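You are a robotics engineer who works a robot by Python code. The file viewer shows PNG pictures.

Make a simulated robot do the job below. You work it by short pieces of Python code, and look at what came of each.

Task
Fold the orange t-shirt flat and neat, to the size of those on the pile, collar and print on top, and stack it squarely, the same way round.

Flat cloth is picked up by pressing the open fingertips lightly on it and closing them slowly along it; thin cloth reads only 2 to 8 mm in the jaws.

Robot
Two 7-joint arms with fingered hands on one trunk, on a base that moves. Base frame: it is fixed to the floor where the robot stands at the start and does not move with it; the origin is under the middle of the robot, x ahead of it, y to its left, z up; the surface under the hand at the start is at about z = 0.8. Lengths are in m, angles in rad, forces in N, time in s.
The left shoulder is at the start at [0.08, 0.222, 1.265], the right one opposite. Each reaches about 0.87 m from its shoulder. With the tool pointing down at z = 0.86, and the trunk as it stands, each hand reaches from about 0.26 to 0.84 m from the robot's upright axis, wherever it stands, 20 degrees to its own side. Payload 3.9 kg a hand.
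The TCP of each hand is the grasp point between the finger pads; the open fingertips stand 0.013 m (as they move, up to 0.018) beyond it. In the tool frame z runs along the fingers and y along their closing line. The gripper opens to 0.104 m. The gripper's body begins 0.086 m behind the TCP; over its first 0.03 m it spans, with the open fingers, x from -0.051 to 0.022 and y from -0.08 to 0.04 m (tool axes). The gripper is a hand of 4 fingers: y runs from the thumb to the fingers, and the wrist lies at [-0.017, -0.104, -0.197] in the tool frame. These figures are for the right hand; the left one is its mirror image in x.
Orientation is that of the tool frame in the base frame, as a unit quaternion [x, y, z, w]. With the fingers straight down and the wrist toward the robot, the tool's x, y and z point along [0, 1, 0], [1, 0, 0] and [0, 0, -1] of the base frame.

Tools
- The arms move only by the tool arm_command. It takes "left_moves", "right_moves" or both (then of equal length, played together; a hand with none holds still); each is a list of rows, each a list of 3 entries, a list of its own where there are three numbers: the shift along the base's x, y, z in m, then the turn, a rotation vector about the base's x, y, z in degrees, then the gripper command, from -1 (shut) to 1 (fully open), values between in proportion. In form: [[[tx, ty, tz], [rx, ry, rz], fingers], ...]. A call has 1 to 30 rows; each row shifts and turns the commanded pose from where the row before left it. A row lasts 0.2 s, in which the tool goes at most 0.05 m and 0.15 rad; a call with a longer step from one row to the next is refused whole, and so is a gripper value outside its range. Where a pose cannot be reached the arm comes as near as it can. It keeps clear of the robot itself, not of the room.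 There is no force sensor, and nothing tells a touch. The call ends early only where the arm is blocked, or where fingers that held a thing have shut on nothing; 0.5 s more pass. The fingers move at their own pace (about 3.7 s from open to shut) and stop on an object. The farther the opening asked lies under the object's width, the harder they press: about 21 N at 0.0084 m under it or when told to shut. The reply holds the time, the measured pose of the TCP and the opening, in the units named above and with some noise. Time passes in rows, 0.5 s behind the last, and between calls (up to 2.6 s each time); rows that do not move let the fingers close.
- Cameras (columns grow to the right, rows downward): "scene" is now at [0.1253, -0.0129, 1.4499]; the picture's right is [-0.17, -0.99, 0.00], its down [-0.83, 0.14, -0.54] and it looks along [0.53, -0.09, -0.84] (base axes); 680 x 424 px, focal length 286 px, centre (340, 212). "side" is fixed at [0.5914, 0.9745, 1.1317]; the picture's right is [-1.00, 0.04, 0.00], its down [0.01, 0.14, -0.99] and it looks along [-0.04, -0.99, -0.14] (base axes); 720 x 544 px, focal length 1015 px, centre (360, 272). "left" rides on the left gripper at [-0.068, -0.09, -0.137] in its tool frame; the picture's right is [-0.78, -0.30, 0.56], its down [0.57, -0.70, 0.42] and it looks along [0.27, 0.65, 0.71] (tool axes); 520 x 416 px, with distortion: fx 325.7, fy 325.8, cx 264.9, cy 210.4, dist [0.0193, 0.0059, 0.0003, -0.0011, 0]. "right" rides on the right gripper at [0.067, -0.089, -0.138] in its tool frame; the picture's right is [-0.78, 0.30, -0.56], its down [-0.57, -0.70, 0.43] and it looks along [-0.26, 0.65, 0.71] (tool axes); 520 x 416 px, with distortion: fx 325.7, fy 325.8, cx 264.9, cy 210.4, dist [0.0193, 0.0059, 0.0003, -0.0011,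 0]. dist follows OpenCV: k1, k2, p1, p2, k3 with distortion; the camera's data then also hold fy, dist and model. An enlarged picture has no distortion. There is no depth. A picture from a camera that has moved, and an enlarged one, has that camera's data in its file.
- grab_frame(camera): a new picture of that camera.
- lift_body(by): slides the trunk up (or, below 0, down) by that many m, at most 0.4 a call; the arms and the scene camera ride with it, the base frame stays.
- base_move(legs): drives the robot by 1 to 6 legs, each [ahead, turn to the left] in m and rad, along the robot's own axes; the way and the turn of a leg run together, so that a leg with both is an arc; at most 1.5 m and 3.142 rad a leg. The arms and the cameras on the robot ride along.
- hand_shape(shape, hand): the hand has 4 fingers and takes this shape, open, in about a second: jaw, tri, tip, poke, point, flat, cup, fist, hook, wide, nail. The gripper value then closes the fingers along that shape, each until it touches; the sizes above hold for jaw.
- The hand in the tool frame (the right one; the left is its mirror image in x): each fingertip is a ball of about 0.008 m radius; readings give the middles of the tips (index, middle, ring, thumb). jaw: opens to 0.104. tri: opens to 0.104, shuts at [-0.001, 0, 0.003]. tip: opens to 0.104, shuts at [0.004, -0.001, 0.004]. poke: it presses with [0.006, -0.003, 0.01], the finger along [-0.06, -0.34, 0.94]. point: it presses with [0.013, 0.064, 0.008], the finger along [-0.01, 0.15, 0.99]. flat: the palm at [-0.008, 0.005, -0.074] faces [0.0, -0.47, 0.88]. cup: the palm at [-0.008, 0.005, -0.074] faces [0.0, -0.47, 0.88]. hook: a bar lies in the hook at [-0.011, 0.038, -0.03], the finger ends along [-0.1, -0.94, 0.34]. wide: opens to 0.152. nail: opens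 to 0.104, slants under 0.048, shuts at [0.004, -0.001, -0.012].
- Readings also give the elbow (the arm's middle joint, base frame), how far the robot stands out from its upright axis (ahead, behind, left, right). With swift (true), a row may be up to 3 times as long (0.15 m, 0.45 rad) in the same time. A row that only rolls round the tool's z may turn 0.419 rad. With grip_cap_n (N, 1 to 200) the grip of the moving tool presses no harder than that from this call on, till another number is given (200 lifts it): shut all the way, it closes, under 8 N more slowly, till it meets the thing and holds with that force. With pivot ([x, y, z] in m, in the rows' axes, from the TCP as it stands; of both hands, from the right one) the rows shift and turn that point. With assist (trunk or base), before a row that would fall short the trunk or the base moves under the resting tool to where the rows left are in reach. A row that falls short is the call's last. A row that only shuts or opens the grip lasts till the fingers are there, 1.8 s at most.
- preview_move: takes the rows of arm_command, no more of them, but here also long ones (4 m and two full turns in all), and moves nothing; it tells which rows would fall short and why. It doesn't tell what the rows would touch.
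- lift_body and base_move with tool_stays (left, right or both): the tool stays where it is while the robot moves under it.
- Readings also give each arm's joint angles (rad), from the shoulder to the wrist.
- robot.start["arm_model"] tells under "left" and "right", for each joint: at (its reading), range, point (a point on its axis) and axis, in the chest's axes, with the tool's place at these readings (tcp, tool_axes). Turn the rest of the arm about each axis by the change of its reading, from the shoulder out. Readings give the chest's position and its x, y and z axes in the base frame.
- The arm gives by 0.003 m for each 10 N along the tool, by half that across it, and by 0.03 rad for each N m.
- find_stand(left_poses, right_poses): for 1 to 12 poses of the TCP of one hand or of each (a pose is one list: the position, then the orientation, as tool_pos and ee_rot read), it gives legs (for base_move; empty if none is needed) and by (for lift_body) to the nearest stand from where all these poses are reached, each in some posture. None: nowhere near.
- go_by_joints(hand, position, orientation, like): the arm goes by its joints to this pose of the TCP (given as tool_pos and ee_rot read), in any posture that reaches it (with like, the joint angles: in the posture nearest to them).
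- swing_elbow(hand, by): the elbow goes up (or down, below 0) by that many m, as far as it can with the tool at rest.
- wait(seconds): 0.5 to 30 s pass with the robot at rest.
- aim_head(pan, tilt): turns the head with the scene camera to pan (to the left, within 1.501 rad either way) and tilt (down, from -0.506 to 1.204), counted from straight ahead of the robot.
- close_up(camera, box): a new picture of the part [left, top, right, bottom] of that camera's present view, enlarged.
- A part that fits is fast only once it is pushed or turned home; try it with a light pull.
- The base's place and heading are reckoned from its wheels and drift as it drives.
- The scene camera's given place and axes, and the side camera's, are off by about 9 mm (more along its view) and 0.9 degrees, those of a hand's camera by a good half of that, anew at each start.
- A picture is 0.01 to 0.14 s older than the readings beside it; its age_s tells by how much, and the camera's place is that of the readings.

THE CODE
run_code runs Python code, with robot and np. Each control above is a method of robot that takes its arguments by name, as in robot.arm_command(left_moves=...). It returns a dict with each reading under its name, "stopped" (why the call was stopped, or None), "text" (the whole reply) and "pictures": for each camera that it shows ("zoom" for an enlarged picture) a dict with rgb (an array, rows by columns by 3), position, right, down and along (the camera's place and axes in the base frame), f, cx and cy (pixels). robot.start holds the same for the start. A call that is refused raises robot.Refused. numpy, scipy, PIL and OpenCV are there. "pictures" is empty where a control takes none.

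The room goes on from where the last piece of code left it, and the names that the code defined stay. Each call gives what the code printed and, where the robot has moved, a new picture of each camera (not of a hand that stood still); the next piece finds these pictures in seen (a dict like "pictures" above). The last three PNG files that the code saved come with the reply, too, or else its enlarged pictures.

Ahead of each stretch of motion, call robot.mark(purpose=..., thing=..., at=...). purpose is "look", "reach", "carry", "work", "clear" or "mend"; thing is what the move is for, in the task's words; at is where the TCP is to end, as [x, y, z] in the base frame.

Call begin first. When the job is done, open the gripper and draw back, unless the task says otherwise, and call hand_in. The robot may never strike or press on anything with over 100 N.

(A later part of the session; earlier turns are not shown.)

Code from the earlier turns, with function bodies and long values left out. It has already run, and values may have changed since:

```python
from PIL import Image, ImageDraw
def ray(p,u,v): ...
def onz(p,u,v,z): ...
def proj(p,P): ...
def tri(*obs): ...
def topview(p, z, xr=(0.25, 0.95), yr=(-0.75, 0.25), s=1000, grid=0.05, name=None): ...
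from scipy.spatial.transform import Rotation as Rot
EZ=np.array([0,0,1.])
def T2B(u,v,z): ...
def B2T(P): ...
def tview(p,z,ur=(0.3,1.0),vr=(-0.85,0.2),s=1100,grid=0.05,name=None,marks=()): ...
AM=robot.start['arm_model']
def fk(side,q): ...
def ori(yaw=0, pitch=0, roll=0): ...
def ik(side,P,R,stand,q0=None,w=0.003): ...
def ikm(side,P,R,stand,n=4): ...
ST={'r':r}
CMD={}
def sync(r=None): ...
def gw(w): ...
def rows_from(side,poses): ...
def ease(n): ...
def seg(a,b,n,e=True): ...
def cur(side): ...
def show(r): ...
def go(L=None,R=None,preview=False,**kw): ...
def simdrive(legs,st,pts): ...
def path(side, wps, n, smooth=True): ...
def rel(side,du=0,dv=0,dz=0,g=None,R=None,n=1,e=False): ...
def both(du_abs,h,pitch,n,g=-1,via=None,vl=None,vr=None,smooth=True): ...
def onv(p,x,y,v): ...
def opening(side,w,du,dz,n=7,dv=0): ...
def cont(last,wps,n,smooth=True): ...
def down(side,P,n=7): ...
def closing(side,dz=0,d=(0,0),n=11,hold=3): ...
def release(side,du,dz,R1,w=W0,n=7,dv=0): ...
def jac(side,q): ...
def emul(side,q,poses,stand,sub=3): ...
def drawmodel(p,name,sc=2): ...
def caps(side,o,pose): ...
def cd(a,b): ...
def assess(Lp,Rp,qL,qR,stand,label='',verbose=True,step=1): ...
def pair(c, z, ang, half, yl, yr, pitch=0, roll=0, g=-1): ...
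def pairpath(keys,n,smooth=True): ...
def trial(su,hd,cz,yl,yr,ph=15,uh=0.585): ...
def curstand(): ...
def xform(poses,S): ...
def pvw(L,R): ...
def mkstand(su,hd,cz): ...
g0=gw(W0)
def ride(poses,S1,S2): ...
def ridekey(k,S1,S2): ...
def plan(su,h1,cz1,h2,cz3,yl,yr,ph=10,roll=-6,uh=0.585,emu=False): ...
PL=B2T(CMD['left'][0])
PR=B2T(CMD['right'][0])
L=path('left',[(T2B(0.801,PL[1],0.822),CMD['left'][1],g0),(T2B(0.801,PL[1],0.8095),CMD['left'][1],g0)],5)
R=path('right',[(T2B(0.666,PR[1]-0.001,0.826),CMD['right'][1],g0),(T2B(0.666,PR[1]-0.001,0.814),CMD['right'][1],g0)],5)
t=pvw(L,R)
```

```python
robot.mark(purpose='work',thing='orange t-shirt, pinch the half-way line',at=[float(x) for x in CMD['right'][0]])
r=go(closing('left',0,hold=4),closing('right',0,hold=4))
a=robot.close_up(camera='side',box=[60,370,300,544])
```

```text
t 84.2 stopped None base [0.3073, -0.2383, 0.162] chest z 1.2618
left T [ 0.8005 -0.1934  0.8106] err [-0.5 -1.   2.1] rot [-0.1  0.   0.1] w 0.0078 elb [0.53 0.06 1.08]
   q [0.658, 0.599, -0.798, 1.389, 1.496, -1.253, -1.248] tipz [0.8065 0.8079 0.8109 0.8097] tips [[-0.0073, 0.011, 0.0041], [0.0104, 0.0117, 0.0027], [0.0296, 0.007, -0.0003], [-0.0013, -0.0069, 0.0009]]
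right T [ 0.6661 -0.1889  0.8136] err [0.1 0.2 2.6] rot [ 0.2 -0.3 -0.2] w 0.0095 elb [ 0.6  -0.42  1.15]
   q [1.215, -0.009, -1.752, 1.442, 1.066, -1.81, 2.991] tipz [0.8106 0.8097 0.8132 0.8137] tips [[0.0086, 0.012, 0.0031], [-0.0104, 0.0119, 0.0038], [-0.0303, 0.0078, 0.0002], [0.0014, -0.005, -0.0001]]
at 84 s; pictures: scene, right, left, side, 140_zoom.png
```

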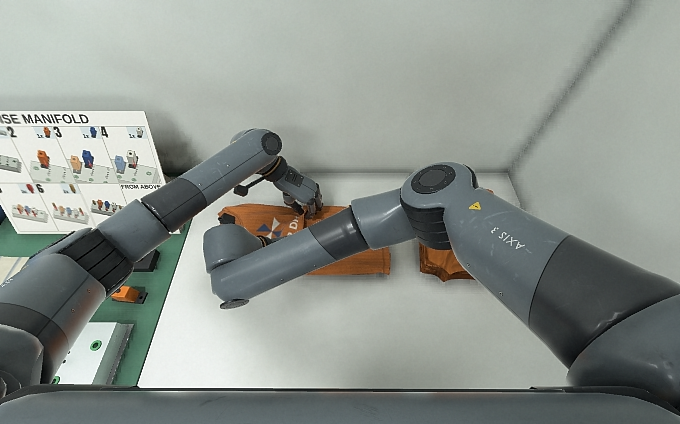

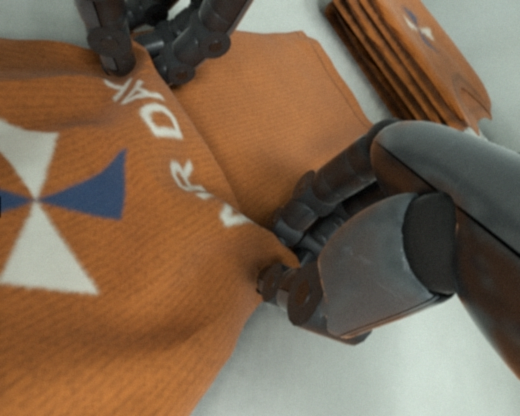

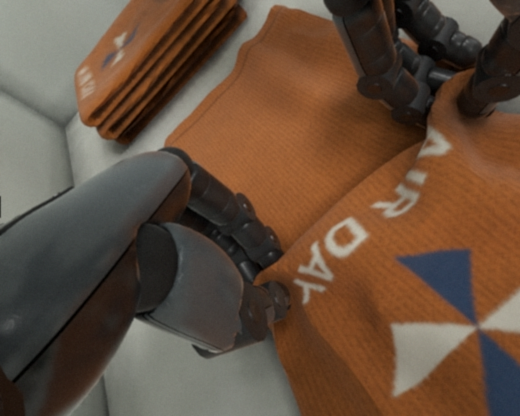

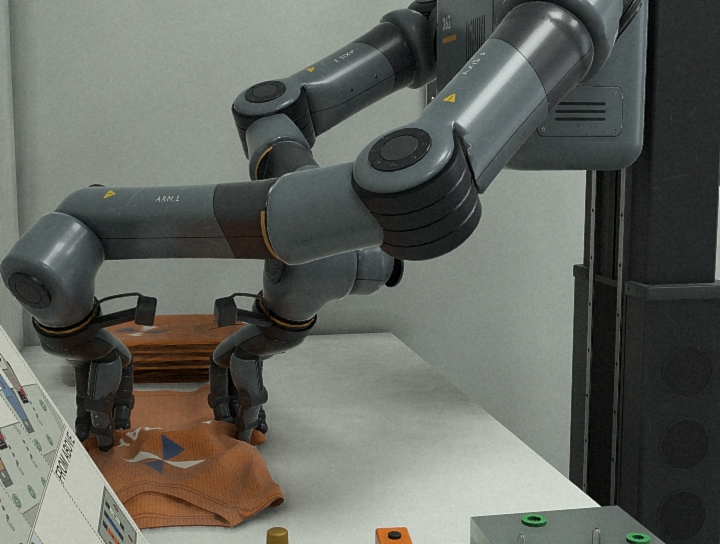

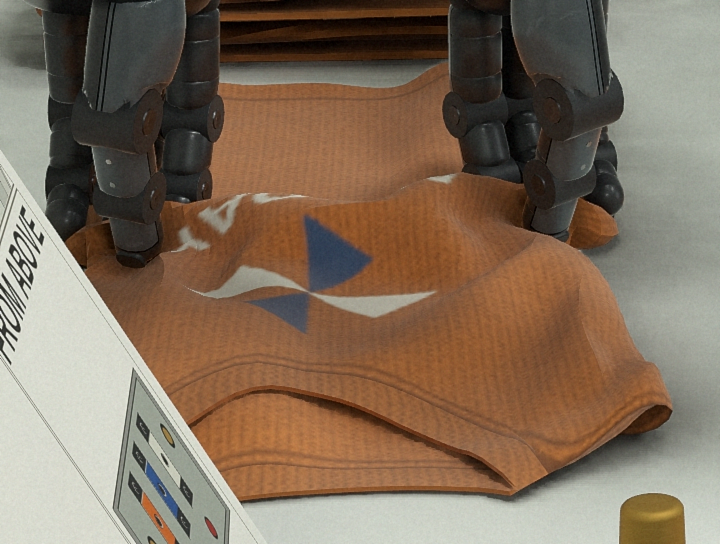

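```python
robot.mark(purpose='work',thing='orange t-shirt, fold in half by lifting its middle',at=[float(x) for x in CMD['right'][0]+EZ*0.22])
c0=ST['r']['chest position'][2]
r=robot.lift_body(by=0.22);ST['r']=r
dz=r['chest position'][2]-c0
for s in('left','right'):CMD[s]=(CMD[s][0]+EZ*dz,CMD[s][1])
show(r)
a=robot.close_up(camera='side',box=[0,200,400,544])
```

```text
t 87.4 stopped None base [0.3073, -0.2383, 0.162] chest z 1.4817
left T [ 0.8017 -0.1928  1.0276] err [ 0.7 -0.4 -0.8] rot [-0.1  0.   0.1] w 0.0045 elb [0.54 0.06 1.3 ]
   q [0.663, 0.602, -0.808, 1.386, 1.501, -1.243, -1.251] tipz [1.0235 1.0237 1.0275 1.0265] tips [[-0.0073, 0.011, 0.0041], [0.0108, 0.013, 0.0039], [0.0293, 0.0046, 0.0001], [-0.0004, -0.0057, 0.0011]]
right T [ 0.6664 -0.1884  1.03  ] err [ 0.4  0.8 -0.9] rot [ 0.2  0.  -0.1] w 0.0062 elb [ 0.6  -0.42  1.36]
   q [1.201, -0.01, -1.749, 1.436, 1.054, -1.812, 2.986] tipz [1.0264 1.0261 1.0304 1.0295] tips [[0.0074, 0.0116, 0.0036], [-0.0106, 0.0116, 0.0038], [-0.0298, 0.0061, -0.0005], [0.0004, -0.0051, 0.0005]]
at 88 s; pictures: scene, right, left, side, 143_zoom.png
```

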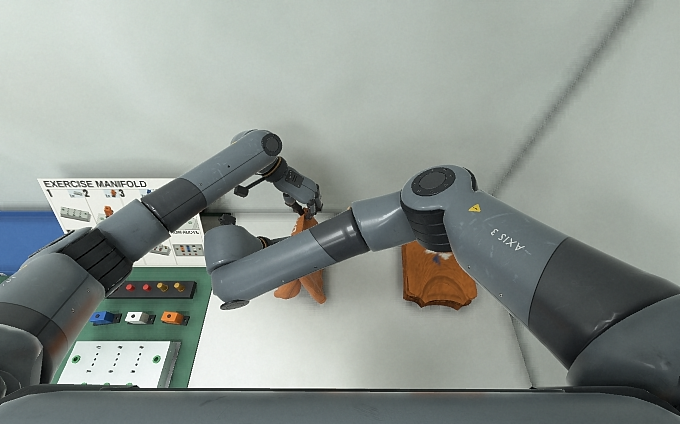

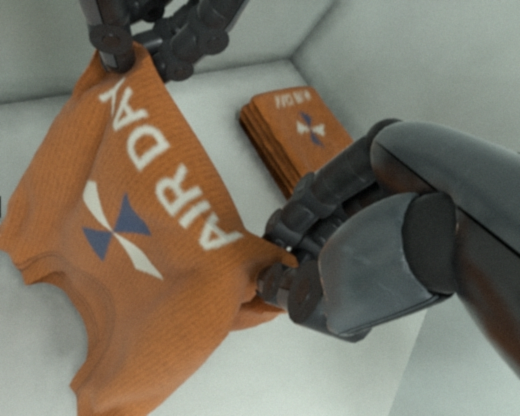

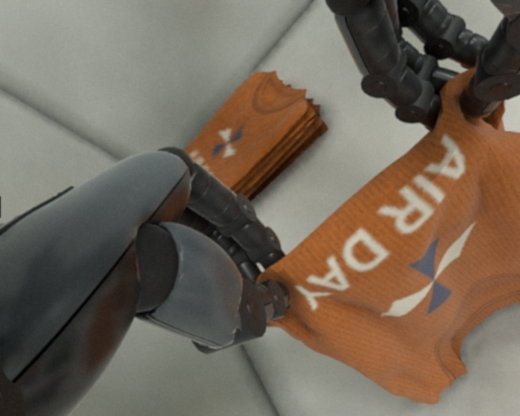

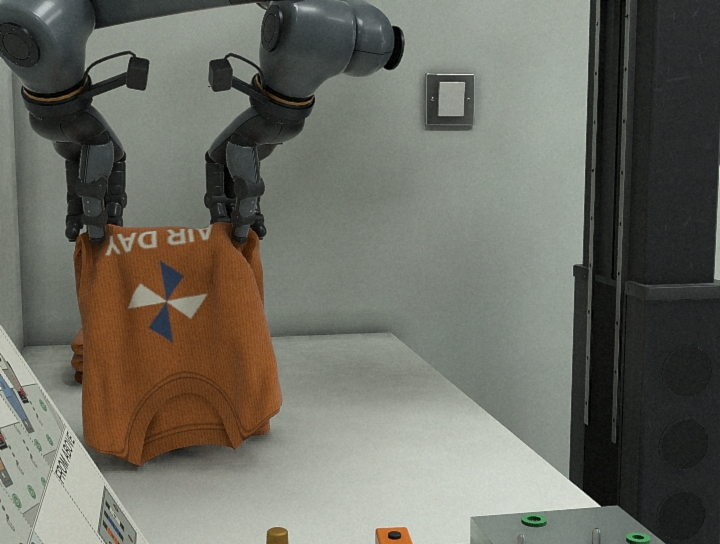

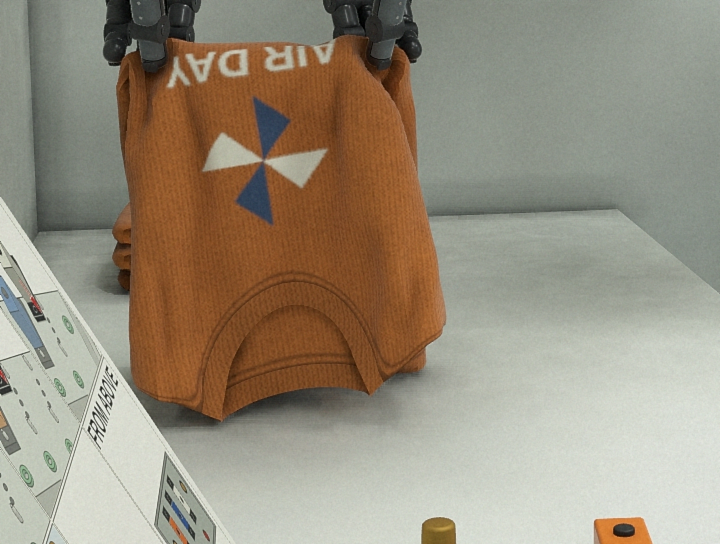

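```python
z=robot.close_up(camera='scene',box=[250,190,360,320])['pictures']['zoom']
pz2=robot.close_up(camera='scene',box=[370,215,520,320])['pictures']['zoom']
tview(pz2,0.846,ur=(0.55,0.95),vr=(-0.8,-0.4),s=1600,name='t2.png');Image.fromarray(z['rgb']).save('s.png')
S1=curstand();print(S1)
PL=B2T(CMD['left'][0]);PR=B2T(CMD['right'][0]);cc=(PL+PR)/2;dd=PL-PR
half=np.hypot(*dd[:2])/2;ang=np.degrees(np.arctan2(dd[1],dd[0]))-90
print(cc,half,ang,PR[2]-PL[2])
kc=[cc[0],cc[1],PL[2],ang,half,-103.7-ang,-66.7-ang,0,0,-1]
def trial2(h2,yl=-22,yr=18,ph=10,roll=-6,uh=0.575,order='base',mid=None):
    S2=(S1[0],S1[1],h2,S1[3]);k1=ridekey(kc,S1,S2)
    k2=[uh,-0.58,1.05,-3,half+0.002,yl,yr,ph,roll,-1]
    km=[(x+y)/2 for x,y in zip(k1,k2)];km[2]=1.10
    if mid:km[:2]=mid
    L,R=pairpath([k1,km,k2],20)
    print('h2',h2,pvw(xform(L,S2),xform(R,S2))[:200])
    assess(L,R,r['left_joint angles'],r['right_joint angles'],S2,'carry',step=2)
    o=emul('right',r['right_joint angles'],R,S2);print('   elbow',[tuple(x[2][3].round(2).tolist()) for x in o[::3]])
for h2 in (0,-15,-30):trial2(h2)
```

```text
(np.float64(0.2642530484596431), np.float64(-0.28529021430779133), np.float64(-0.11808371888066393), 1.4817)
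[ 0.7335  -0.1908   1.02965] 0.06751982224834027 -91.38838229555263 0.0024999999999999467
h2 0 every row is in reach
carry  eL 0.000 eR 0.000 gap (0.014, 'cam-cam@0') minv (-0.845, 'up@16') maxu (0.876, 'wr@0') qL [-0.2 -0.1 -1.3  1.5 -0.8 -1.   1. ] qR [ 1.2  1.8 -2.5  2.1 -1.2 -0.6  2.5] eL [ 0.3  -0.13  1.2 ] eR [ 0.37 -0.79  1.55]
   elbow [(0.6, -0.44, 1.36), (0.62, -0.5, 1.38), (0.63, -0.57, 1.42), (0.61, -0.64, 1.47), (0.52, -0.74, 1.49), (0.41, -0.79, 1.53), (0.37, -0.79, 1.55)]
h2 -15 every row is in reach
carry  eL 0.000 eR 0.000 gap (0.014, 'cam-cam@0') minv (-0.861, 'up@18') maxu (0.907, 'wr@0') qL [-0.2 -0.  -1.1  1.7 -0.9 -1.1  1. ] qR [ 1.3  1.5 -2.5  2.1 -1.  -0.6  2.3] eL [ 0.33 -0.11  1.2 ] eR [ 0.33 -0.81  1.53]
   elbow [(0.55, -0.52, 1.37), (0.56, -0.58, 1.39), (0.55, -0.64, 1.43), (0.52, -0.7, 1.48), (0.46, -0.76, 1.51), (0.37, -0.8, 1.52), (0.33, -0.81, 1.53)]
h2 -30 every row is in reach
carry  eL 0.000 eR 0.000 gap (0.014, 'cam-cam@0') minv (-0.852, 'up@18') maxu (0.897, 'wr@0') qL [-0.4  0.  -1.   1.8 -1.  -1.1  1.1] qR [ 1.5  1.1 -2.5  2.  -0.8 -0.5  2.3] eL [ 0.35 -0.1   1.2 ] eR [ 0.31 -0.8   1.52]
   elbow [(0.49, -0.59, 1.37), (0.48, -0.63, 1.39), (0.46, -0.69, 1.44), (0.43, -0.73, 1.49), (0.4, -0.76, 1.52), (0.34, -0.79, 1.53), (0.31, -0.8, 1.53)]
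at 88 s; pictures: scene, side, t2.png, s.png
```

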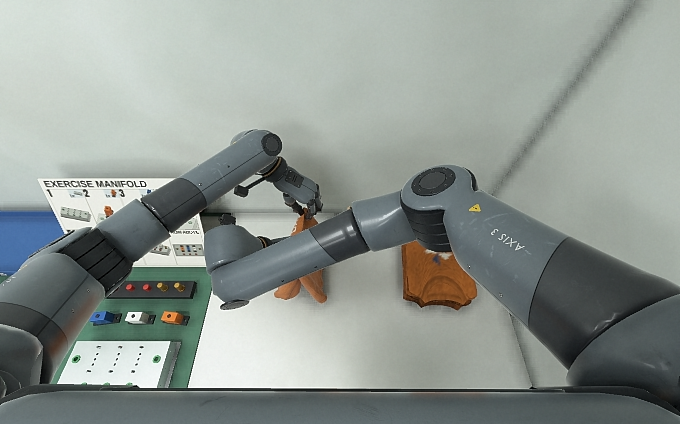

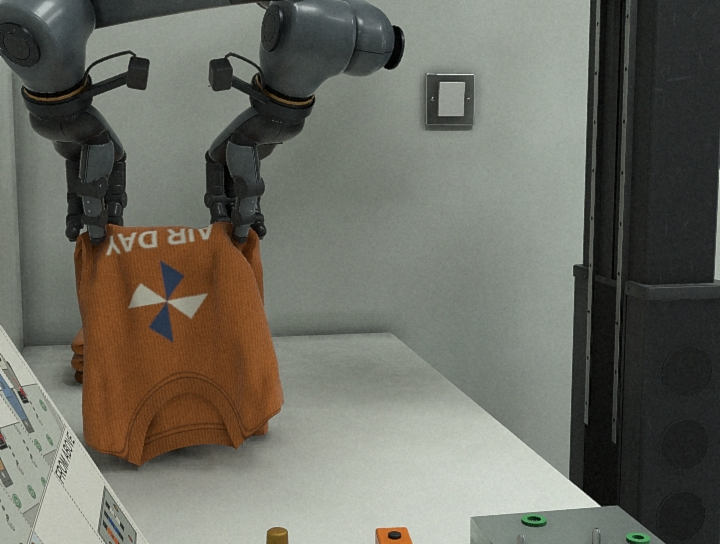

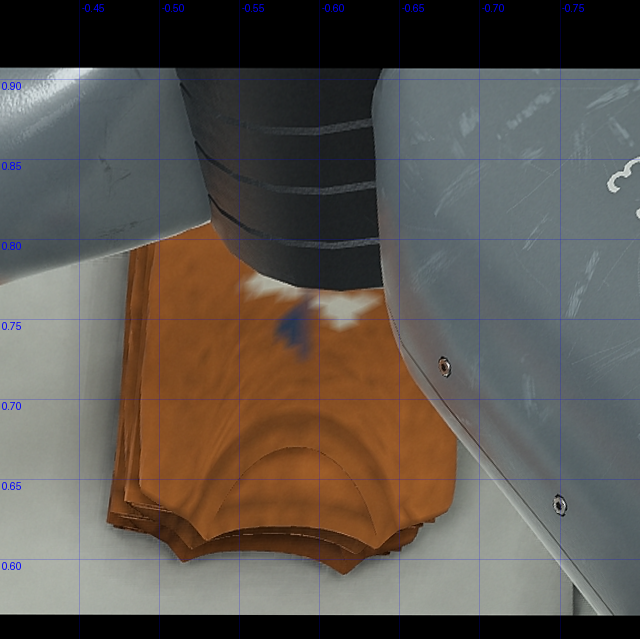

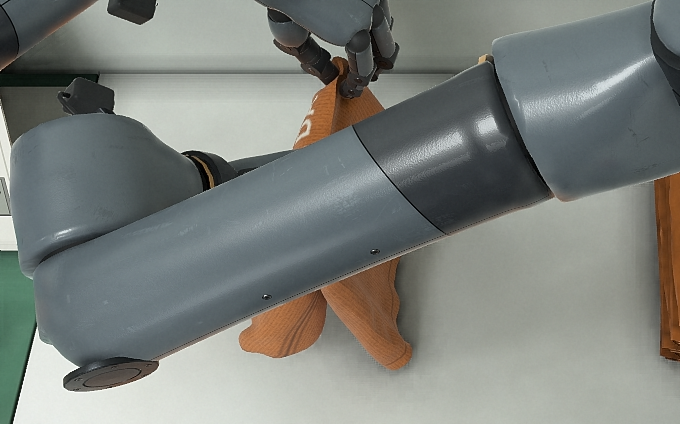

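```python
def swing(side,q,pose,stand,by):
    q=np.array(q,float);rg=np.array(AM[side]['range']);z0=None;tr=[]
    for i in range(200):
        o=emul(side,q,[pose],stand)[0];q=o[0];e=o[2][3];tr.append(e)
        if z0 is None:z0=e[2]
        if (e[2]-z0)/by>=1:break
        J=jac(side,q)[4];n=np.linalg.svd(J)[2][-1]
        d=fk(side,q+0.01*n)[2][3][2]-fk(side,q)[2][3][2]
        if abs(d)<5e-5:break
        qn=q+0.03*n*np.sign(d*by)
        if ((qn<rg[:,0]+0.03)|(qn>rg[:,1]-0.03)).any():break
        q=qn
    tr=np.array(tr);print('   swing',tr[0].round(2),'->',tr[-1].round(2),'min v',tr[:,1].min().round(3),q.round(2))
    return q
HF=half+0.002
def trial3(h2,k1,by,ph=15,roll=-6,uh=0.565,zc=1.13,dzt=-0.09,yl=-22,yr=18):
    print('---',h2,k1,by)
    qL,qR=r['left_joint angles'],r['right_joint angles']
    ka=list(kc);ka[2]=1.08
    L,R=pairpath([kc,ka,k1],14);print('   ',pvw(L,R)[:200]);qL,qR=assess(L,R,qL,qR,S1,'turn',step=2)
    qR=swing('right',qR,R[-1],S1,by)
    S2=(S1[0],S1[1],h2,S1[3]);k1b=ridekey(k1,S1,S2)
    k2=[uh,-0.58,zc,-3,HF,yl,yr,ph,roll,-1]
    qL,qR=assess(*pairpath([k1b,k2],12),qL,qR,S2,'carry',step=2)
    S3=(S1[0],S1[1],h2,S1[3]+dzt);k2b=ridekey(k2,S2,S3)
    k4=[0.84,-0.594,0.87,-3,HF,yl,yr,0,roll,-1]
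    qL,qR=assess(*pairpath([k2b,k4],12),qL,qR,S3,'lay',step=2)
for h2 in (0,-20):
    for k1 in ([0.70,-0.27,1.10,-25,HF,-20,20,8,-3,-1],[0.68,-0.33,1.10,-10,HF,-20,20,10,-3,-1]):
        trial3(h2,k1,-0.2)
```

```text
--- 0 [0.7, -0.27, 1.1, -25, np.float64(0.06951982224834027), -20, 20, 8, -3, -1] -0.2
    every row is in reach
turn   eL 0.000 eR 0.000 gap (0.013, 'cam-cam@0') minv (-0.634, 'up@12') maxu (0.884, 'wr@0') qL [ 0.1  0.7 -0.7  2.2  0.5 -0.9  0.1] qR [ 1.5  0.7 -2.2  2.3  0.4 -1.5  2.4] eL [0.37 0.12 1.26] eR [ 0.63 -0.59  1.49]
   swing [ 0.63 -0.59  1.49] -> [ 0.49 -0.66  1.29] min v -0.665 [ 0.56  0.72 -1.45  2.21 -0.13 -1.69  1.64]
carry  eL 0.000 eR 0.018 gap (0.022, 'cam-cam@0') minv (-0.841, 'up@8') maxu (0.784, 'h2@0') qL [-0.2 -0.1 -1.4  1.7 -0.9 -1.2  0.9] qR [-1.1  0.8  0.1  2.5  0.2 -0.4  0.2] eL [ 0.3  -0.13  1.2 ] eR [ 0.1  -0.68  1.4 ]
lay    eL 0.009 eR 0.002 gap (0.022, 'cam-cam@0') minv (-0.791, 'up@6') maxu (0.905, 'h2@10') qL [ 1.1 -0.4 -2.2  0.4  1.  -0.3  1.4] qR [ 0.2  0.8 -0.5  1.4  0.7 -0.6  0.1] eL [ 0.53 -0.22  1.24] eR [ 0.41 -0.7   1.19]
--- 0 [0.68, -0.33, 1.1, -10, np.float64(0.06951982224834027), -20, 20, 10, -3, -1] -0.2
    every row is in reach
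turn   eL 0.000 eR 0.000 gap (0.013, 'cam-cam@0') minv (-0.69, 'up@12') maxu (0.884, 'wr@0') qL [-0.1  0.4 -0.8  2.2 -0.1 -1.   0.4] qR [ 1.6  0.9 -2.5  2.4 -0.1 -1.2  2.3] eL [0.32 0.04 1.21] eR [ 0.6  -0.65  1.53]
   swing [ 0.6  -0.65  1.53] -> [ 0.43 -0.74  1.33] min v -0.745 [ 0.35  1.06 -1.32  2.35 -0.25 -1.28  1.42]
carry  eL 0.000 eR 0.002 gap (0.022, 'cam-cam@0') minv (-0.852, 'up@6') maxu (0.748, 'h2@0') qL [-0.2 -0.1 -1.4  1.7 -0.9 -1.2  0.9] qR [-0.5  2.3 -0.8  2.3 -1.2 -0.8  2.7] eL [ 0.29 -0.13  1.2 ] eR [ 0.39 -0.75  1.64]
lay    eL 0.009 eR 0.000 gap (0.022, 'cam-cam@0') minv (-0.854, 'up@4') maxu (0.905, 'h2@10') qL [ 1.1 -0.4 -2.2  0.4  1.  -0.3  1.4] qR [ 0.7  1.2 -1.5  1.4  0.3 -0.2  1.1] eL [ 0.53 -0.22  1.24] eR [ 0.48 -0.75  1.3 ]
--- -20 [0.7, -0.27, 1.1, -25, np.float64(0.06951982224834027), -20, 20, 8, -3, -1] -0.2
    every row is in reach
turn   eL 0.000 eR 0.000 gap (0.013, 'cam-cam@0') minv (-0.634, 'up@12') maxu (0.884, 'wr@0') qL [ 0.1  0.7 -0.7  2.2  0.5 -0.9  0.1] qR [ 1.5  0.7 -2.2  2.3  0.4 -1.5  2.4] eL [0.37 0.12 1.26] eR [ 0.63 -0.59  1.49]
   swing [ 0.63 -0.59  1.49] -> [ 0.49 -0.66  1.29] min v -0.665 [ 0.56  0.72 -1.45  2.21 -0.13 -1.69  1.64]
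carry  eL 0.000 eR 0.000 gap (0.022, 'cam-cam@0') minv (-0.862, 'up@8') maxu (0.779, 'h2@0') qL [-0.3 -0.  -1.2  1.9 -1.  -1.2  1. ] qR [ 0.4  1.8 -1.3  2.3 -0.8 -0.4  1.9] eL [ 0.34 -0.11  1.2 ] eR [ 0.19 -0.8   1.52]
lay    eL 0.000 eR 0.000 gap (0.022, 'cam-cam@0') minv (-0.865, 'up@2') maxu (0.905, 'h2@10') qL [ 0.5 -0.1 -0.6  0.9 -0.2 -0.7  0.8] qR [ 1.2  0.6 -2.1  1.1  0.7 -0.1  1.1] eL [ 0.53 -0.2   1.14] eR [ 0.48 -0.7   1.31]
--- -20 [0.68, -0.33, 1.1, -10, np.float64(0.06951982224834027), -20, 20, 10, -3, -1] -0.2
    every row is in reach
turn   eL 0.000 eR 0.000 gap (0.013, 'cam-cam@0') minv (-0.69, 'up@12') maxu (0.884, 'wr@0') qL [-0.1  0.4 -0.8  2.2 -0.1 -1.   0.4] qR [ 1.6  0.9 -2.5  2.4 -0.1 -1.2  2.3] eL [0.32 0.04 1.21] eR [ 0.6  -0.65  1.53]
   swing [ 0.6  -0.65  1.53] -> [ 0.43 -0.74  1.33] min v -0.745 [ 0.35  1.06 -1.32  2.35 -0.25 -1.28  1.42]
carry  eL 0.000 eR 0.000 gap (0.022, 'cam-cam@0') minv (-0.858, 'up@6') maxu (0.729, 'h2@0') qL [-0.3 -0.  -1.2  1.9 -1.  -1.2  1. ] qR [ 0.1  1.8 -1.1  2.3 -0.7 -0.4  1.8] eL [ 0.34 -0.11  1.2 ] eR [ 0.18 -0.8   1.52]
lay    eL 0.000 eR 0.000 gap (0.022, 'cam-cam@0') minv (-0.862, 'up@2') maxu (0.905, 'h2@10') qL [ 0.5 -0.1 -0.6  0.9 -0.2 -0.7  0.8] qR [ 1.1  0.6 -1.9  1.1  0.8 -0.2  0.8] eL [ 0.52 -0.2   1.14] eR [ 0.47 -0.71  1.3 ]
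at 88 s; pictures: scene, side
```

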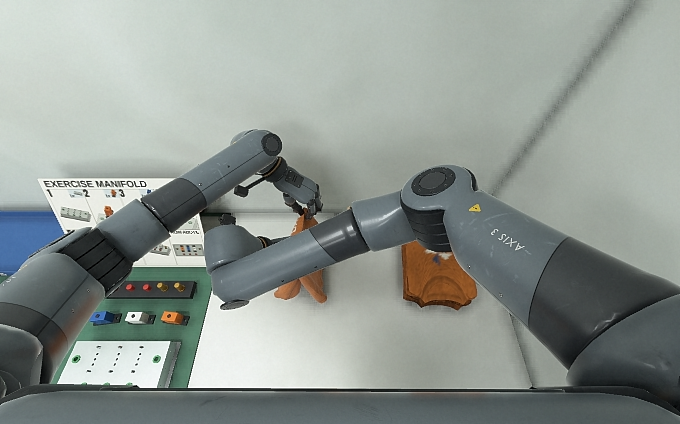

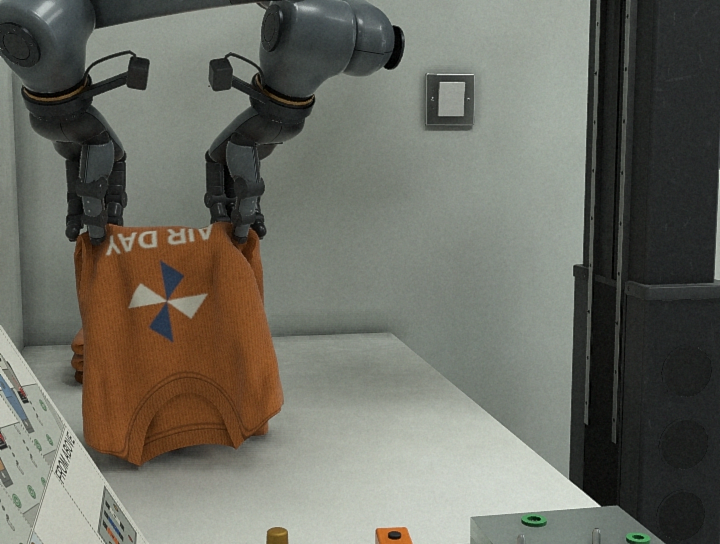

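```python
def trial4(k1,by,h2,back,ph=5,roll=-6,uh=0.575,zc=1.12,dzt=-0.08,yl=-22,yr=18,by2=None):
    print('---',k1[:4],by,'h2',h2,'back',back,'ph',ph,'uh',uh)
    qL,qR=r['left_joint angles'],r['right_joint angles']
    ka=list(kc);ka[2]=1.07
    L,R=pairpath([kc,ka,k1],14);print('   ',pvw(L,R)[:200]);qL,qR=assess(L,R,qL,qR,S1,'turn',step=4)
    qR=swing('right',qR,R[-1],S1,by)
    a=np.radians(h2/2);S2=(S1[0]-back*np.cos(a),S1[1]-back*np.sin(a),h2,S1[3]);k1b=ridekey(k1,S1,S2)
    k2=[uh,-0.58,zc,-3,HF,yl,yr,ph,roll,-1]
    qL,qR=assess(*pairpath([k1b,k2],12),qL,qR,S2,'carry',step=1)
    S3=(S2[0],S2[1],h2,S1[3]+dzt);k2b=ridekey(k2,S2,S3)
    k4=[0.84,-0.594,0.87,-3,HF,yl,yr,0,roll,-1]
    qL,qR=assess(*pairpath([k2b,k4],12),qL,qR,S3,'lay',step=1)
kA=[0.74,-0.27,1.07,-15,HF,-20,20,0,-3,-1];kB=[0.74,-0.33,1.07,-3,HF,-20,20,0,-3,-1]
trial4(kA,-0.4,0,0);trial4(kB,-0.4,0,0);trial4(kA,-0.4,-15,0);trial4(kA,-0.4,-15,0.05,zc=1.14,dzt=-0.1);trial4(kB,-0.4,-12,0.05,zc=1.14,dzt=-0.1)
```

```text
--- [0.74, -0.27, 1.07, -15] -0.4 h2 0 back 0 ph 5 uh 0.575
    every row is in reach
turn   eL 0.000 eR 0.000 gap (0.013, 'cam-cam@0') minv (-0.668, 'up@12') maxu (0.884, 'wr@0') qL [ 0.2  0.7 -0.7  2.   0.4 -1.   0.3] qR [ 1.5  0.8 -2.2  2.1  0.3 -1.1  2.2] eL [0.41 0.1  1.25] eR [ 0.62 -0.62  1.49]
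   swing [ 0.62 -0.62  1.49] -> [ 0.33 -0.51  1.19] min v -0.682 [-0.1   0.09 -0.7   1.96 -0.37 -1.33  0.57]
carry  eL 0.000 eR 0.006 gap (0.022, 'cam-cam@0') minv (-0.833, 'up@8') maxu (0.824, 'h2@0') qL [ 0.1 -0.1 -1.4  1.8 -0.5 -1.4  1. ] qR [-1.1  1.1  0.2  2.5  0.3 -0.5  0.5] eL [ 0.37 -0.12  1.2 ] eR [ 0.15 -0.74  1.44]
lay    eL 0.014 eR 0.000 gap (0.022, 'cam-cam@0') minv (-0.821, 'up@4') maxu (0.92, 'h2@11') qL [ 1.1 -0.4 -2.4  0.4  1.1 -0.3  1.5] qR [ 0.2  0.9 -0.7  1.4  0.7 -0.6  0.2] eL [ 0.54 -0.22  1.25] eR [ 0.42 -0.71  1.21]
--- [0.74, -0.33, 1.07, -3] -0.4 h2 0 back 0 ph 5 uh 0.575
    every row is in reach
turn   eL 0.000 eR 0.000 gap (0.013, 'cam-cam@0') minv (-0.72, 'up@12') maxu (0.884, 'wr@0') qL [ 0.2  0.4 -0.8  2.   0.1 -1.1  0.6] qR [ 1.5  1.  -2.3  2.1  0.1 -0.8  2. ] eL [0.4  0.04 1.22] eR [ 0.59 -0.68  1.52]
   swing [ 0.59 -0.68  1.52] -> [ 0.31 -0.52  1.19] min v -0.733 [-0.15  0.07 -0.46  2.04 -0.12 -1.26  0.11]
carry  eL 0.000 eR 0.021 gap (-0.002, 'wr-fore@11') minv (-0.727, 'wr@11') maxu (0.811, 'h2@0') qL [ 0.1 -0.1 -1.4  1.8 -0.5 -1.4  1. ] qR [-0.3 -0.4  0.5  2.5  0.4 -1.6 -1. ] eL [ 0.38 -0.12  1.2 ] eR [ 0.27 -0.42  1.21]
lay    eL 0.014 eR 0.008 gap (0.006, 'wr-fore@0') minv (-0.728, 'wr@11') maxu (0.92, 'h2@11') qL [ 1.1 -0.4 -2.4  0.4  1.1 -0.3  1.5] qR [ 0.3 -0.   0.5  1.3  0.2 -1.  -0.8] eL [ 0.54 -0.22  1.25] eR [ 0.44 -0.51  1.13]
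--- [0.74, -0.27, 1.07, -15] -0.4 h2 -15 back 0 ph 5 uh 0.575
    every row is in reach
turn   eL 0.000 eR 0.000 gap (0.013, 'cam-cam@0') minv (-0.668, 'up@12') maxu (0.884, 'wr@0') qL [ 0.2  0.7 -0.7  2.   0.4 -1.   0.3] qR [ 1.5  0.8 -2.2  2.1  0.3 -1.1  2.2] eL [0.41 0.1  1.25] eR [ 0.62 -0.62  1.49]
   swing [ 0.62 -0.62  1.49] -> [ 0.33 -0.51  1.19] min v -0.682 [-0.1   0.09 -0.7   1.96 -0.37 -1.33  0.57]
carry  eL 0.000 eR 0.000 gap (0.022, 'cam-cam@0') minv (-0.713, 'wr@11') maxu (0.825, 'h2@0') qL [ 0.   0.  -1.2  1.9 -0.6 -1.4  1. ] qR [-0.5  0.7 -0.1  2.5  0.5 -1.  -0.1] eL [ 0.4  -0.11  1.19] eR [ 0.11 -0.66  1.28]
lay    eL 0.000 eR 0.000 gap (0.022, 'cam-cam@0') minv (-0.728, 'wr@11') maxu (0.92, 'h2@11') qL [ 0.6 -0.1 -0.9  0.8 -0.1 -0.7  1. ] qR [ 0.4  0.4 -0.5  1.1  0.6 -0.8 -0.2] eL [ 0.54 -0.2   1.18] eR [ 0.41 -0.64  1.17]
--- [0.74, -0.27, 1.07, -15] -0.4 h2 -15 back 0.05 ph 5 uh 0.575
    every row is in reach
turn   eL 0.000 eR 0.000 gap (0.013, 'cam-cam@0') minv (-0.668, 'up@12') maxu (0.884, 'wr@0') qL [ 0.2  0.7 -0.7  2.   0.4 -1.   0.3] qR [ 1.5  0.8 -2.2  2.1  0.3 -1.1  2.2] eL [0.41 0.1  1.25] eR [ 0.62 -0.62  1.49]
   swing [ 0.62 -0.62  1.49] -> [ 0.33 -0.51  1.19] min v -0.682 [-0.1   0.09 -0.7   1.96 -0.37 -1.33  0.57]
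carry  eL 0.000 eR 0.000 gap (0.022, 'cam-cam@0') minv (-0.713, 'wr@11') maxu (0.778, 'h2@0') qL [ 0.2  0.  -1.1  1.9 -0.4 -1.5  1. ] qR [-0.3  0.6 -0.1  2.4  0.5 -1.2 -0.1] eL [ 0.4  -0.12  1.2 ] eR [ 0.12 -0.65  1.25]
lay    eL 0.000 eR 0.000 gap (0.022, 'cam-cam@0') minv (-0.728, 'wr@11') maxu (0.92, 'h2@11') qL [ 0.8 -0.1 -0.8  0.5  0.1 -0.6  0.9] qR [ 0.6  0.3 -0.4  0.8  0.6 -0.7 -0.3] eL [ 0.52 -0.23  1.2 ] eR [ 0.41 -0.61  1.18]
--- [0.74, -0.33, 1.07, -3] -0.4 h2 -12 back 0.05 ph 5 uh 0.575
    every row is in reach
turn   eL 0.000 eR 0.000 gap (0.013, 'cam-cam@0') minv (-0.72, 'up@12') maxu (0.884, 'wr@0') qL [ 0.2  0.4 -0.8  2.   0.1 -1.1  0.6] qR [ 1.5  1.  -2.3  2.1  0.1 -0.8  2. ] eL [0.4  0.04 1.22] eR [ 0.59 -0.68  1.52]
   swing [ 0.59 -0.68  1.52] -> [ 0.31 -0.52  1.19] min v -0.733 [-0.15  0.07 -0.46  2.04 -0.12 -1.26  0.11]
carry  eL 0.000 eR 0.000 gap (0.022, 'cam-cam@0') minv (-0.713, 'wr@11') maxu (0.759, 'h2@0') qL [ 0.2  0.  -1.2  1.9 -0.4 -1.4  1. ] qR [-0.4  0.4  0.   2.4  0.5 -1.3 -0.3] eL [ 0.39 -0.12  1.2 ] eR [ 0.14 -0.6   1.22]
lay    eL 0.003 eR 0.000 gap (0.022, 'cam-cam@0') minv (-0.728, 'wr@11') maxu (0.92, 'h2@11') qL [ 1.  -0.3 -1.1  0.2  0.3 -0.4  1. ] qR [ 0.6  0.3 -0.2  0.9  0.5 -0.8 -0.4] eL [ 0.51 -0.25  1.22] eR [ 0.41 -0.6   1.16]
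at 88 s; pictures: scene, side
```

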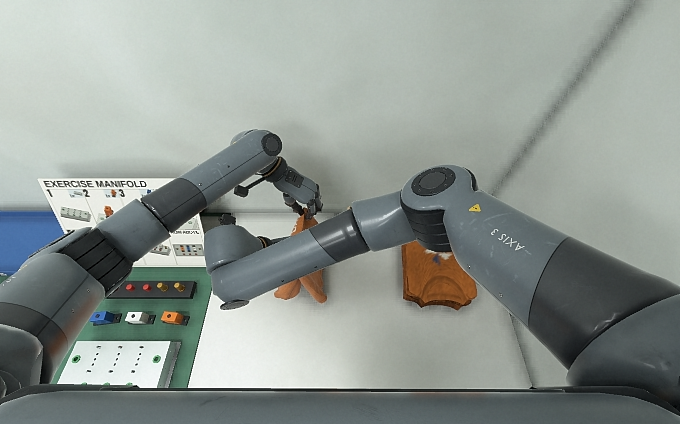

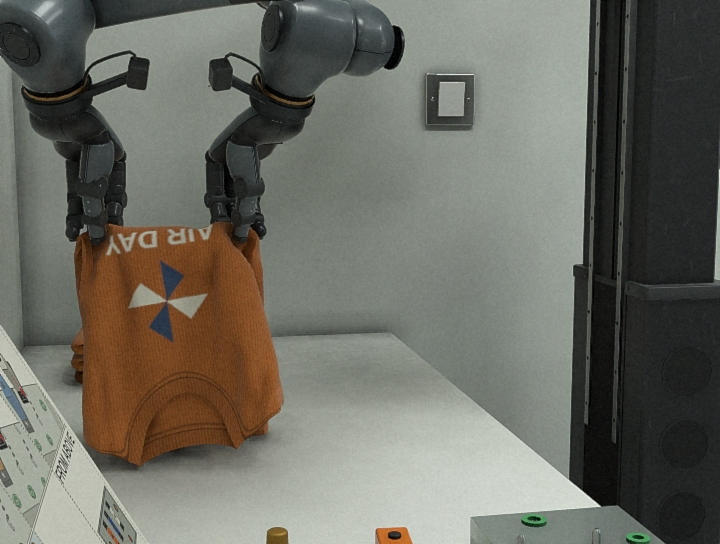

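```python
kA=[0.74,-0.265,1.105,-15,HF,-20,20,0,-3,-1]
ka=list(kc);ka[2]=1.10
L,R=pairpath([kc,ka,kA],20)
# keep exact continuity with the present commanded poses
def blend(side,P,k):
    i=0 if side=='left' else 1
    p0=pair(k[:2],*k[2:])[i];dp=CMD[side][0]-p0[0];dr=Rot.from_matrix(CMD[side][1]@p0[1].T).as_rotvec()
    n=len(P);print('offset',(dp*1000).round(1),np.degrees(dr).round(1))
    return [(p+dp*(1-(j+1)/n),Rot.from_rotvec(dr*(1-(j+1)/n)).as_matrix()@Rm,g) for j,(p,Rm,g) in enumerate(P)]
L=blend('left',L,kc);R=blend('right',R,kc)
t=pvw(L,R);print(t);assess(L,R,r['left_joint angles'],r['right_joint angles'],S1,'turn',step=2)
print(max(np.linalg.norm(x[1]) for x in rows_from('left',L)),max(np.linalg.norm(x[1]) for x in rows_from('right',R)))
if t.startswith('every'):
    robot.mark(purpose='carry',thing='folded orange t-shirt to the pile',at=[float(x) for x in T2B(0.835,-0.664,0.872)])
    r=go(L,R)
    a=robot.close_up(camera='side',box=[0,130,400,480])
```

```text
offset [ 0. -0.  0.] [ 0.  0. -0.]
offset [-0.  -0.  -1.8] [-0.  0.  0.]
every row is in reach
turn   eL 0.000 eR 0.000 gap (0.013, 'cam-cam@0') minv (-0.684, 'up@18') maxu (0.884, 'wr@0') qL [ 0.2  0.7 -0.7  2.1  0.5 -1.1  0.4] qR [ 1.5  0.9 -2.1  2.2  0.4 -1.1  2.1] eL [0.42 0.11 1.26] eR [ 0.61 -0.64  1.5 ]
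5.807293690511427 6.060256028956599
t 92.8 stopped None base [0.3073, -0.2383, 0.162] chest z 1.4836
left T [ 0.7588 -0.1984  1.1047] err [ 0.8 -0.5 -0.3] rot [-0.1  0.1 -0.2] w 0.0039 elb [0.42 0.11 1.26]
   q [0.209, 0.707, -0.696, 2.091, 0.508, -1.07, 0.354] tipz [1.1013 1.1007 1.1032 1.1039] tips [[-0.0085, 0.0094, 0.004], [0.011, 0.0102, 0.0036], [0.0293, 0.0046, 0.0001], [0.002, -0.0054, 0.0006]]
right T [ 0.722  -0.3318  1.1089] err [ 0.   0.4 -0.4] rot [ 0.   0.1 -0.2] w 0.0062 elb [ 0.61 -0.63  1.51]
   q [1.524, 0.833, -2.115, 2.199, 0.41, -1.117, 2.1] tipz [1.1038 1.1054 1.1107 1.1074] tips [[0.0081, 0.0111, 0.0045], [-0.0106, 0.0116, 0.0038], [-0.0298, 0.0061, -0.0005], [0.0012, -0.0038, 0.0015]]
at 93 s; pictures: scene, right, left, side, 164_zoom.png
```

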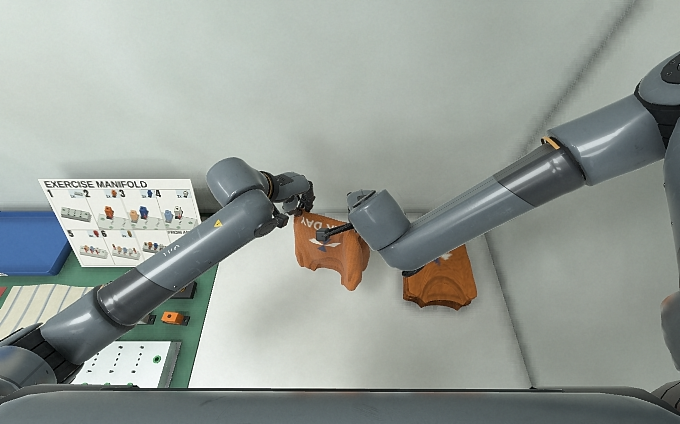

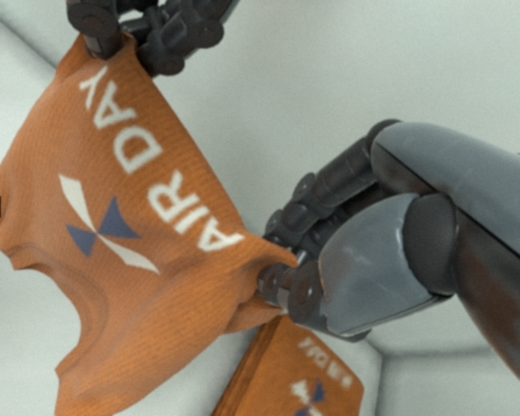

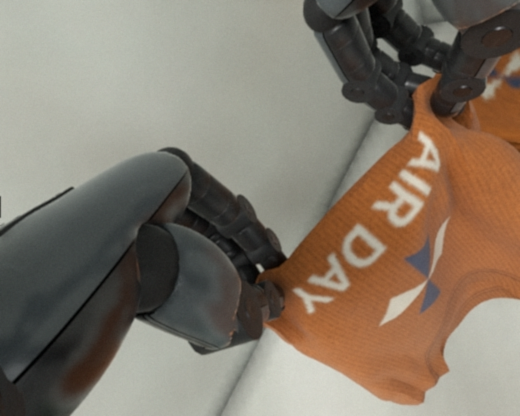

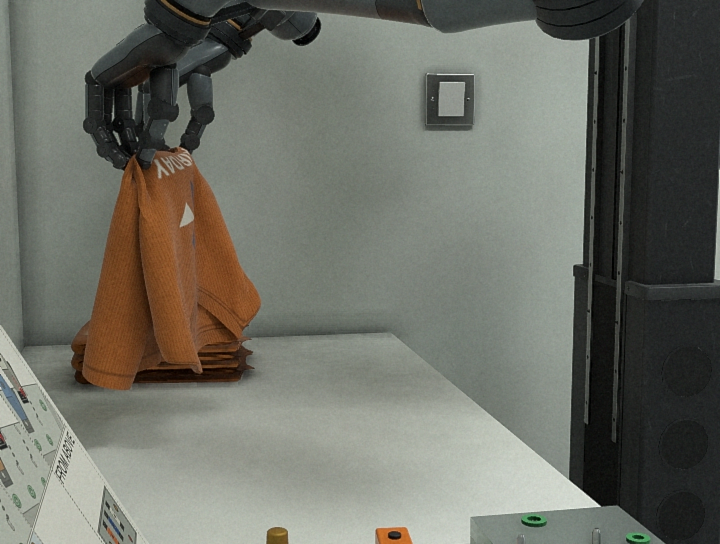

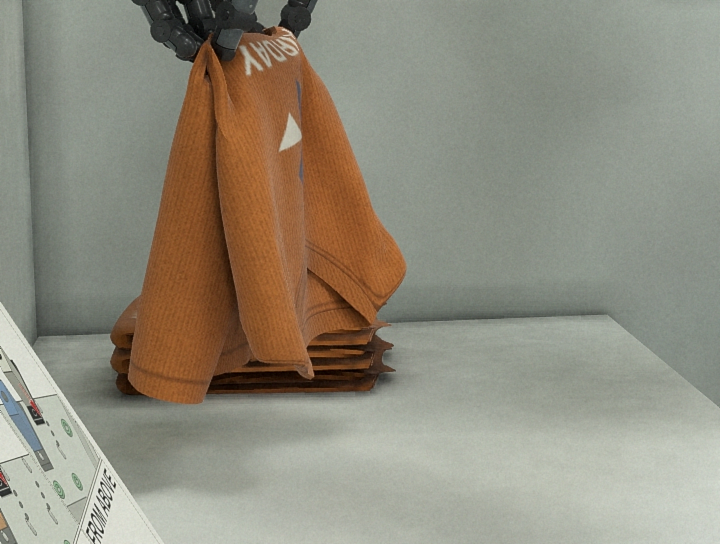

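```python
q=swing('right',r['right_joint angles'],cur('right'),curstand(),-0.4)
r=robot.swing_elbow(hand='right',by=-0.32);ST['r']=r;show(r);print(r['text'][:300])
```

```text
swing [ 0.61 -0.63  1.51] -> [ 0.34 -0.51  1.19] min v -0.683 [-0.05  0.08 -0.71  2.02 -0.36 -1.43  0.55]
t 96.5 stopped None base [0.3073, -0.2383, 0.162] chest z 1.4824
left T [ 0.7583 -0.1973  1.1049] err [ 0.3  0.6 -0.1] rot [-0.  -0.  -0.2] w 0.0039 elb [0.42 0.11 1.26]
   q [0.211, 0.707, -0.695, 2.093, 0.51, -1.073, 0.351] tipz [1.1015 1.101  1.1034 1.1041] tips [[-0.0085, 0.0094, 0.004], [0.011, 0.0102, 0.0036], [0.0293, 0.0046, 0.0001], [0.002, -0.0054, 0.0006]]
right T [ 0.7207 -0.3312  1.109 ] err [-1.3  1.  -0.3] rot [-0.2  0.2  0.1] w 0.0062 elb [ 0.37 -0.55  1.2 ]
   q [0.042, 0.22, -0.775, 2.044, -0.257, -1.475, 0.696] tipz [1.1044 1.1063 1.1109 1.1075] tips [[0.0078, 0.0118, 0.0039], [-0.0116, 0.0114, 0.0031], [-0.0298, 0.0061, -0.0005], [0.0012, -0.0038, 0.0015]]
clock: 96.5
left_tool_pos: [0.7803, -0.0708, 1.1049]
left_ee_rot: [0.847, 0.531, -0.016, 0.021]
left_width: 0.0039
left_shape: jaw
left_fingertips: [[-0.0085, 0.0094, 0.004], [0.011, 0.0102, 0.0036], [0.0293, 0.0046, 0.0001], [0.002, -0.0054, 0.0006]]
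left_joint angles: [0.211, 0.707, -0.695, 2.093,
at 96 s; pictures: scene, side
```

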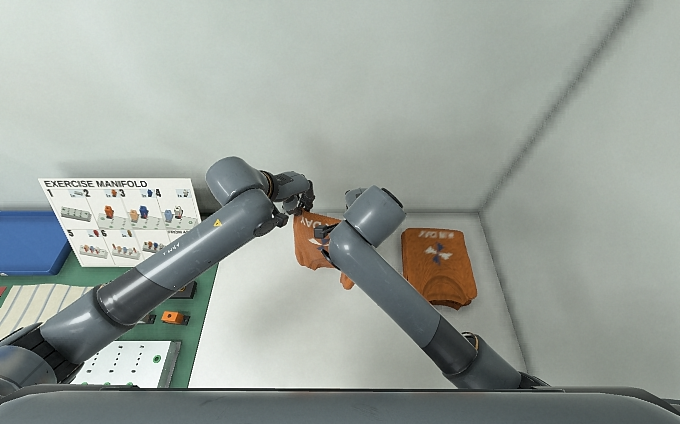

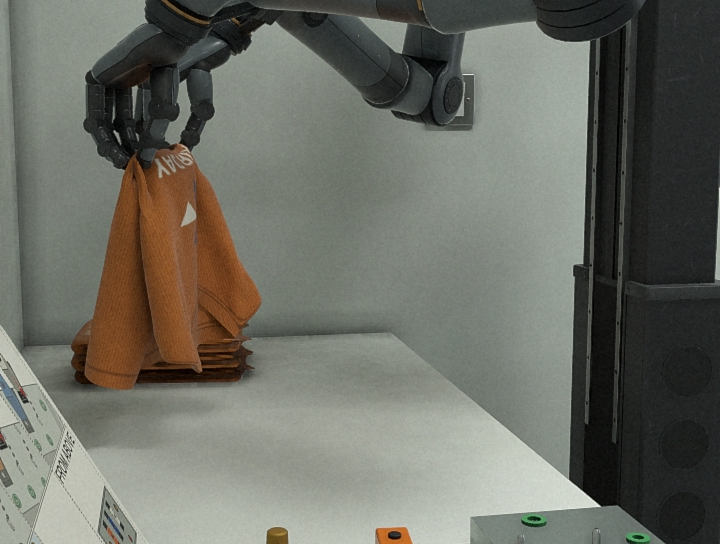

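```python
pz2=robot.close_up(camera='scene',box=[370,215,520,320])['pictures']['zoom']
tview(pz2,0.846,ur=(0.55,0.95),vr=(-0.8,-0.4),s=1600,name='t2.png')
sd=seen['side']
print('pinchL',onv(sd,134,160,-0.198),'hemL',onv(sd,86,378,-0.2),onv(sd,130,388,-0.18),'collarL',onv(sd,200,372,-0.2),'shoulderR',onv(sd,261,300,-0.35),'tipR',onv(sd,241,338,-0.31))
def trial5(h2,back,ph=5,roll=-6,uh=0.56,zc=1.13,dzt=-0.1,yl=-22,yr=18,pv=True):
    print('--- h2',h2,'back',back,'ph',ph,'uh',uh)
    qL,qR=r['left_joint angles'],r['right_joint angles']
    a=np.radians(h2/2);S2=(S1[0]-back*np.cos(a),S1[1]-back*np.sin(a),h2,S1[3]);k1b=ridekey(kA,S1,S2)
    k2=[uh,-0.58,zc,-3,HF,yl,yr,ph,roll,-1]
    L1,R1=pairpath([k1b,k2],12);qL,qR=assess(L1,R1,qL,qR,S2,'carry',step=1)
    S3=(S2[0],S2[1],h2,S1[3]+dzt);k2b=ridekey(k2,S2,S3)
    k4=[0.84,-0.594,0.87,-3,HF,yl,yr,0,roll,-1]
    L2,R2=pairpath([k2b,k4],12);qL,qR=assess(L2,R2,qL,qR,S3,'lay',step=1)
    print(pvw(xform(L1,S2)+xform(L2,S3),xform(R1,S2)+xform(R2,S3))[:300])
trial5(-15,0.05);trial5(-15,0.08,zc=1.16,dzt=-0.13);trial5(-22,0.06,ph=0);trial5(-22,0.09,zc=1.19,dzt=-0.16,ph=5)
```

```text
pinchL [ 0.7608 -0.198   1.0975] hemL [ 0.8166 -0.2     0.8725] [ 0.7718 -0.18    0.8646] collarL [ 0.6994 -0.2     0.8732] shoulderR [ 0.6181 -0.35    0.9227] tipR [ 0.6463 -0.31    0.885 ]
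--- h2 -15 back 0.05 ph 5 uh 0.56
carry  eL 0.000 eR 0.000 gap (0.022, 'cam-cam@0') minv (-0.747, 'up@11') maxu (0.779, 'h2@0') qL [ 0.2  0.1 -1.2  1.9 -0.4 -1.5  1.1] qR [-0.4  0.8 -0.1  2.4  0.6 -1.   0. ] eL [ 0.4  -0.11  1.2 ] eR [ 0.1  -0.69  1.29]
lay    eL 0.000 eR 0.000 gap (0.022, 'cam-cam@0') minv (-0.753, 'up@2') maxu (0.92, 'h2@11') qL [ 0.8 -0.1 -0.9  0.5  0.1 -0.6  0.9] qR [ 0.7  0.4 -0.6  0.9  0.7 -0.7 -0.2] eL [ 0.52 -0.22  1.2 ] eR [ 0.41 -0.63  1.18]
every row is in reach
--- h2 -15 back 0.08 ph 5 uh 0.56
carry  eL 0.000 eR 0.000 gap (0.022, 'cam-cam@0') minv (-0.74, 'up@11') maxu (0.751, 'h2@0') qL [ 0.3  0.1 -1.1  1.9 -0.3 -1.5  1. ] qR [-0.3  0.8 -0.1  2.4  0.6 -1.2 -0. ] eL [ 0.4  -0.12  1.21] eR [ 0.1  -0.69  1.27]
lay    eL 0.000 eR 0.000 gap (0.022, 'cam-cam@0') minv (-0.744, 'up@1') maxu (0.92, 'h2@11') qL [ 1.  -0.2 -0.9  0.3  0.3 -0.5  0.8] qR [ 0.8  0.3 -0.5  0.7  0.8 -0.7 -0.3] eL [ 0.51 -0.25  1.2 ] eR [ 0.41 -0.61  1.18]
every row is in reach
--- h2 -22 back 0.06 ph 0 uh 0.56
carry  eL 0.000 eR 0.000 gap (0.022, 'cam-cam@0') minv (-0.731, 'up@11') maxu (0.76, 'h2@0') qL [ 0.2  0.1 -1.1  2.  -0.3 -1.5  1.1] qR [-0.1  0.7 -0.3  2.3  0.6 -1.2 -0. ] eL [ 0.42 -0.11  1.2 ] eR [ 0.12 -0.68  1.26]
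lay    eL 0.000 eR 0.004 gap (0.022, 'cam-cam@0') minv (-0.732, 'up@0') maxu (0.92, 'h2@11') qL [ 0.7  0.1 -0.8  0.7  0.1 -0.6  1. ] qR [ 1.   0.1 -0.9  0.3  1.2 -0.5 -0.5] eL [ 0.54 -0.2   1.17] eR [ 0.44 -0.58  1.24]
right hand would fall short: row 24 (row 24: the arm is stretched; short by 0.006 m and 0.0 rad; the last pose is in reach with the trunk moved by -0.15 m; with assist the robot looks for a place from which the rows are in reach)
--- h2 -22 back 0.09 ph 5 uh 0.56
carry  eL 0.000 eR 0.000 gap (0.022, 'cam-cam@0') minv (-0.727, 'up@11') maxu (0.731, 'h2@0') qL [ 0.3  0.1 -1.   2.  -0.3 -1.6  1.1] qR [ 0.   0.7 -0.2  2.3  0.6 -1.3 -0.1] eL [ 0.43 -0.12  1.21] eR [ 0.12 -0.67  1.25]
lay    eL 0.000 eR 0.004 gap (0.022, 'cam-cam@0') minv (-0.728, 'up@1') maxu (0.92, 'h2@11') qL [ 0.8  0.1 -0.8  0.8  0.2 -0.8  0.9] qR [ 1.1  0.2 -0.8  0.3  1.1 -0.6 -0.5] eL [ 0.53 -0.19  1.13] eR [ 0.43 -0.58  1.21]
right hand would fall short: row 24 (row 24: the arm is stretched; short by 0.006 m and 0.0 rad; the last pose is in reach with the trunk moved by -0.05 m; with assist the robot looks for a place from which the rows are in reach)
at 98 s; pictures: scene, side, t2.png
```

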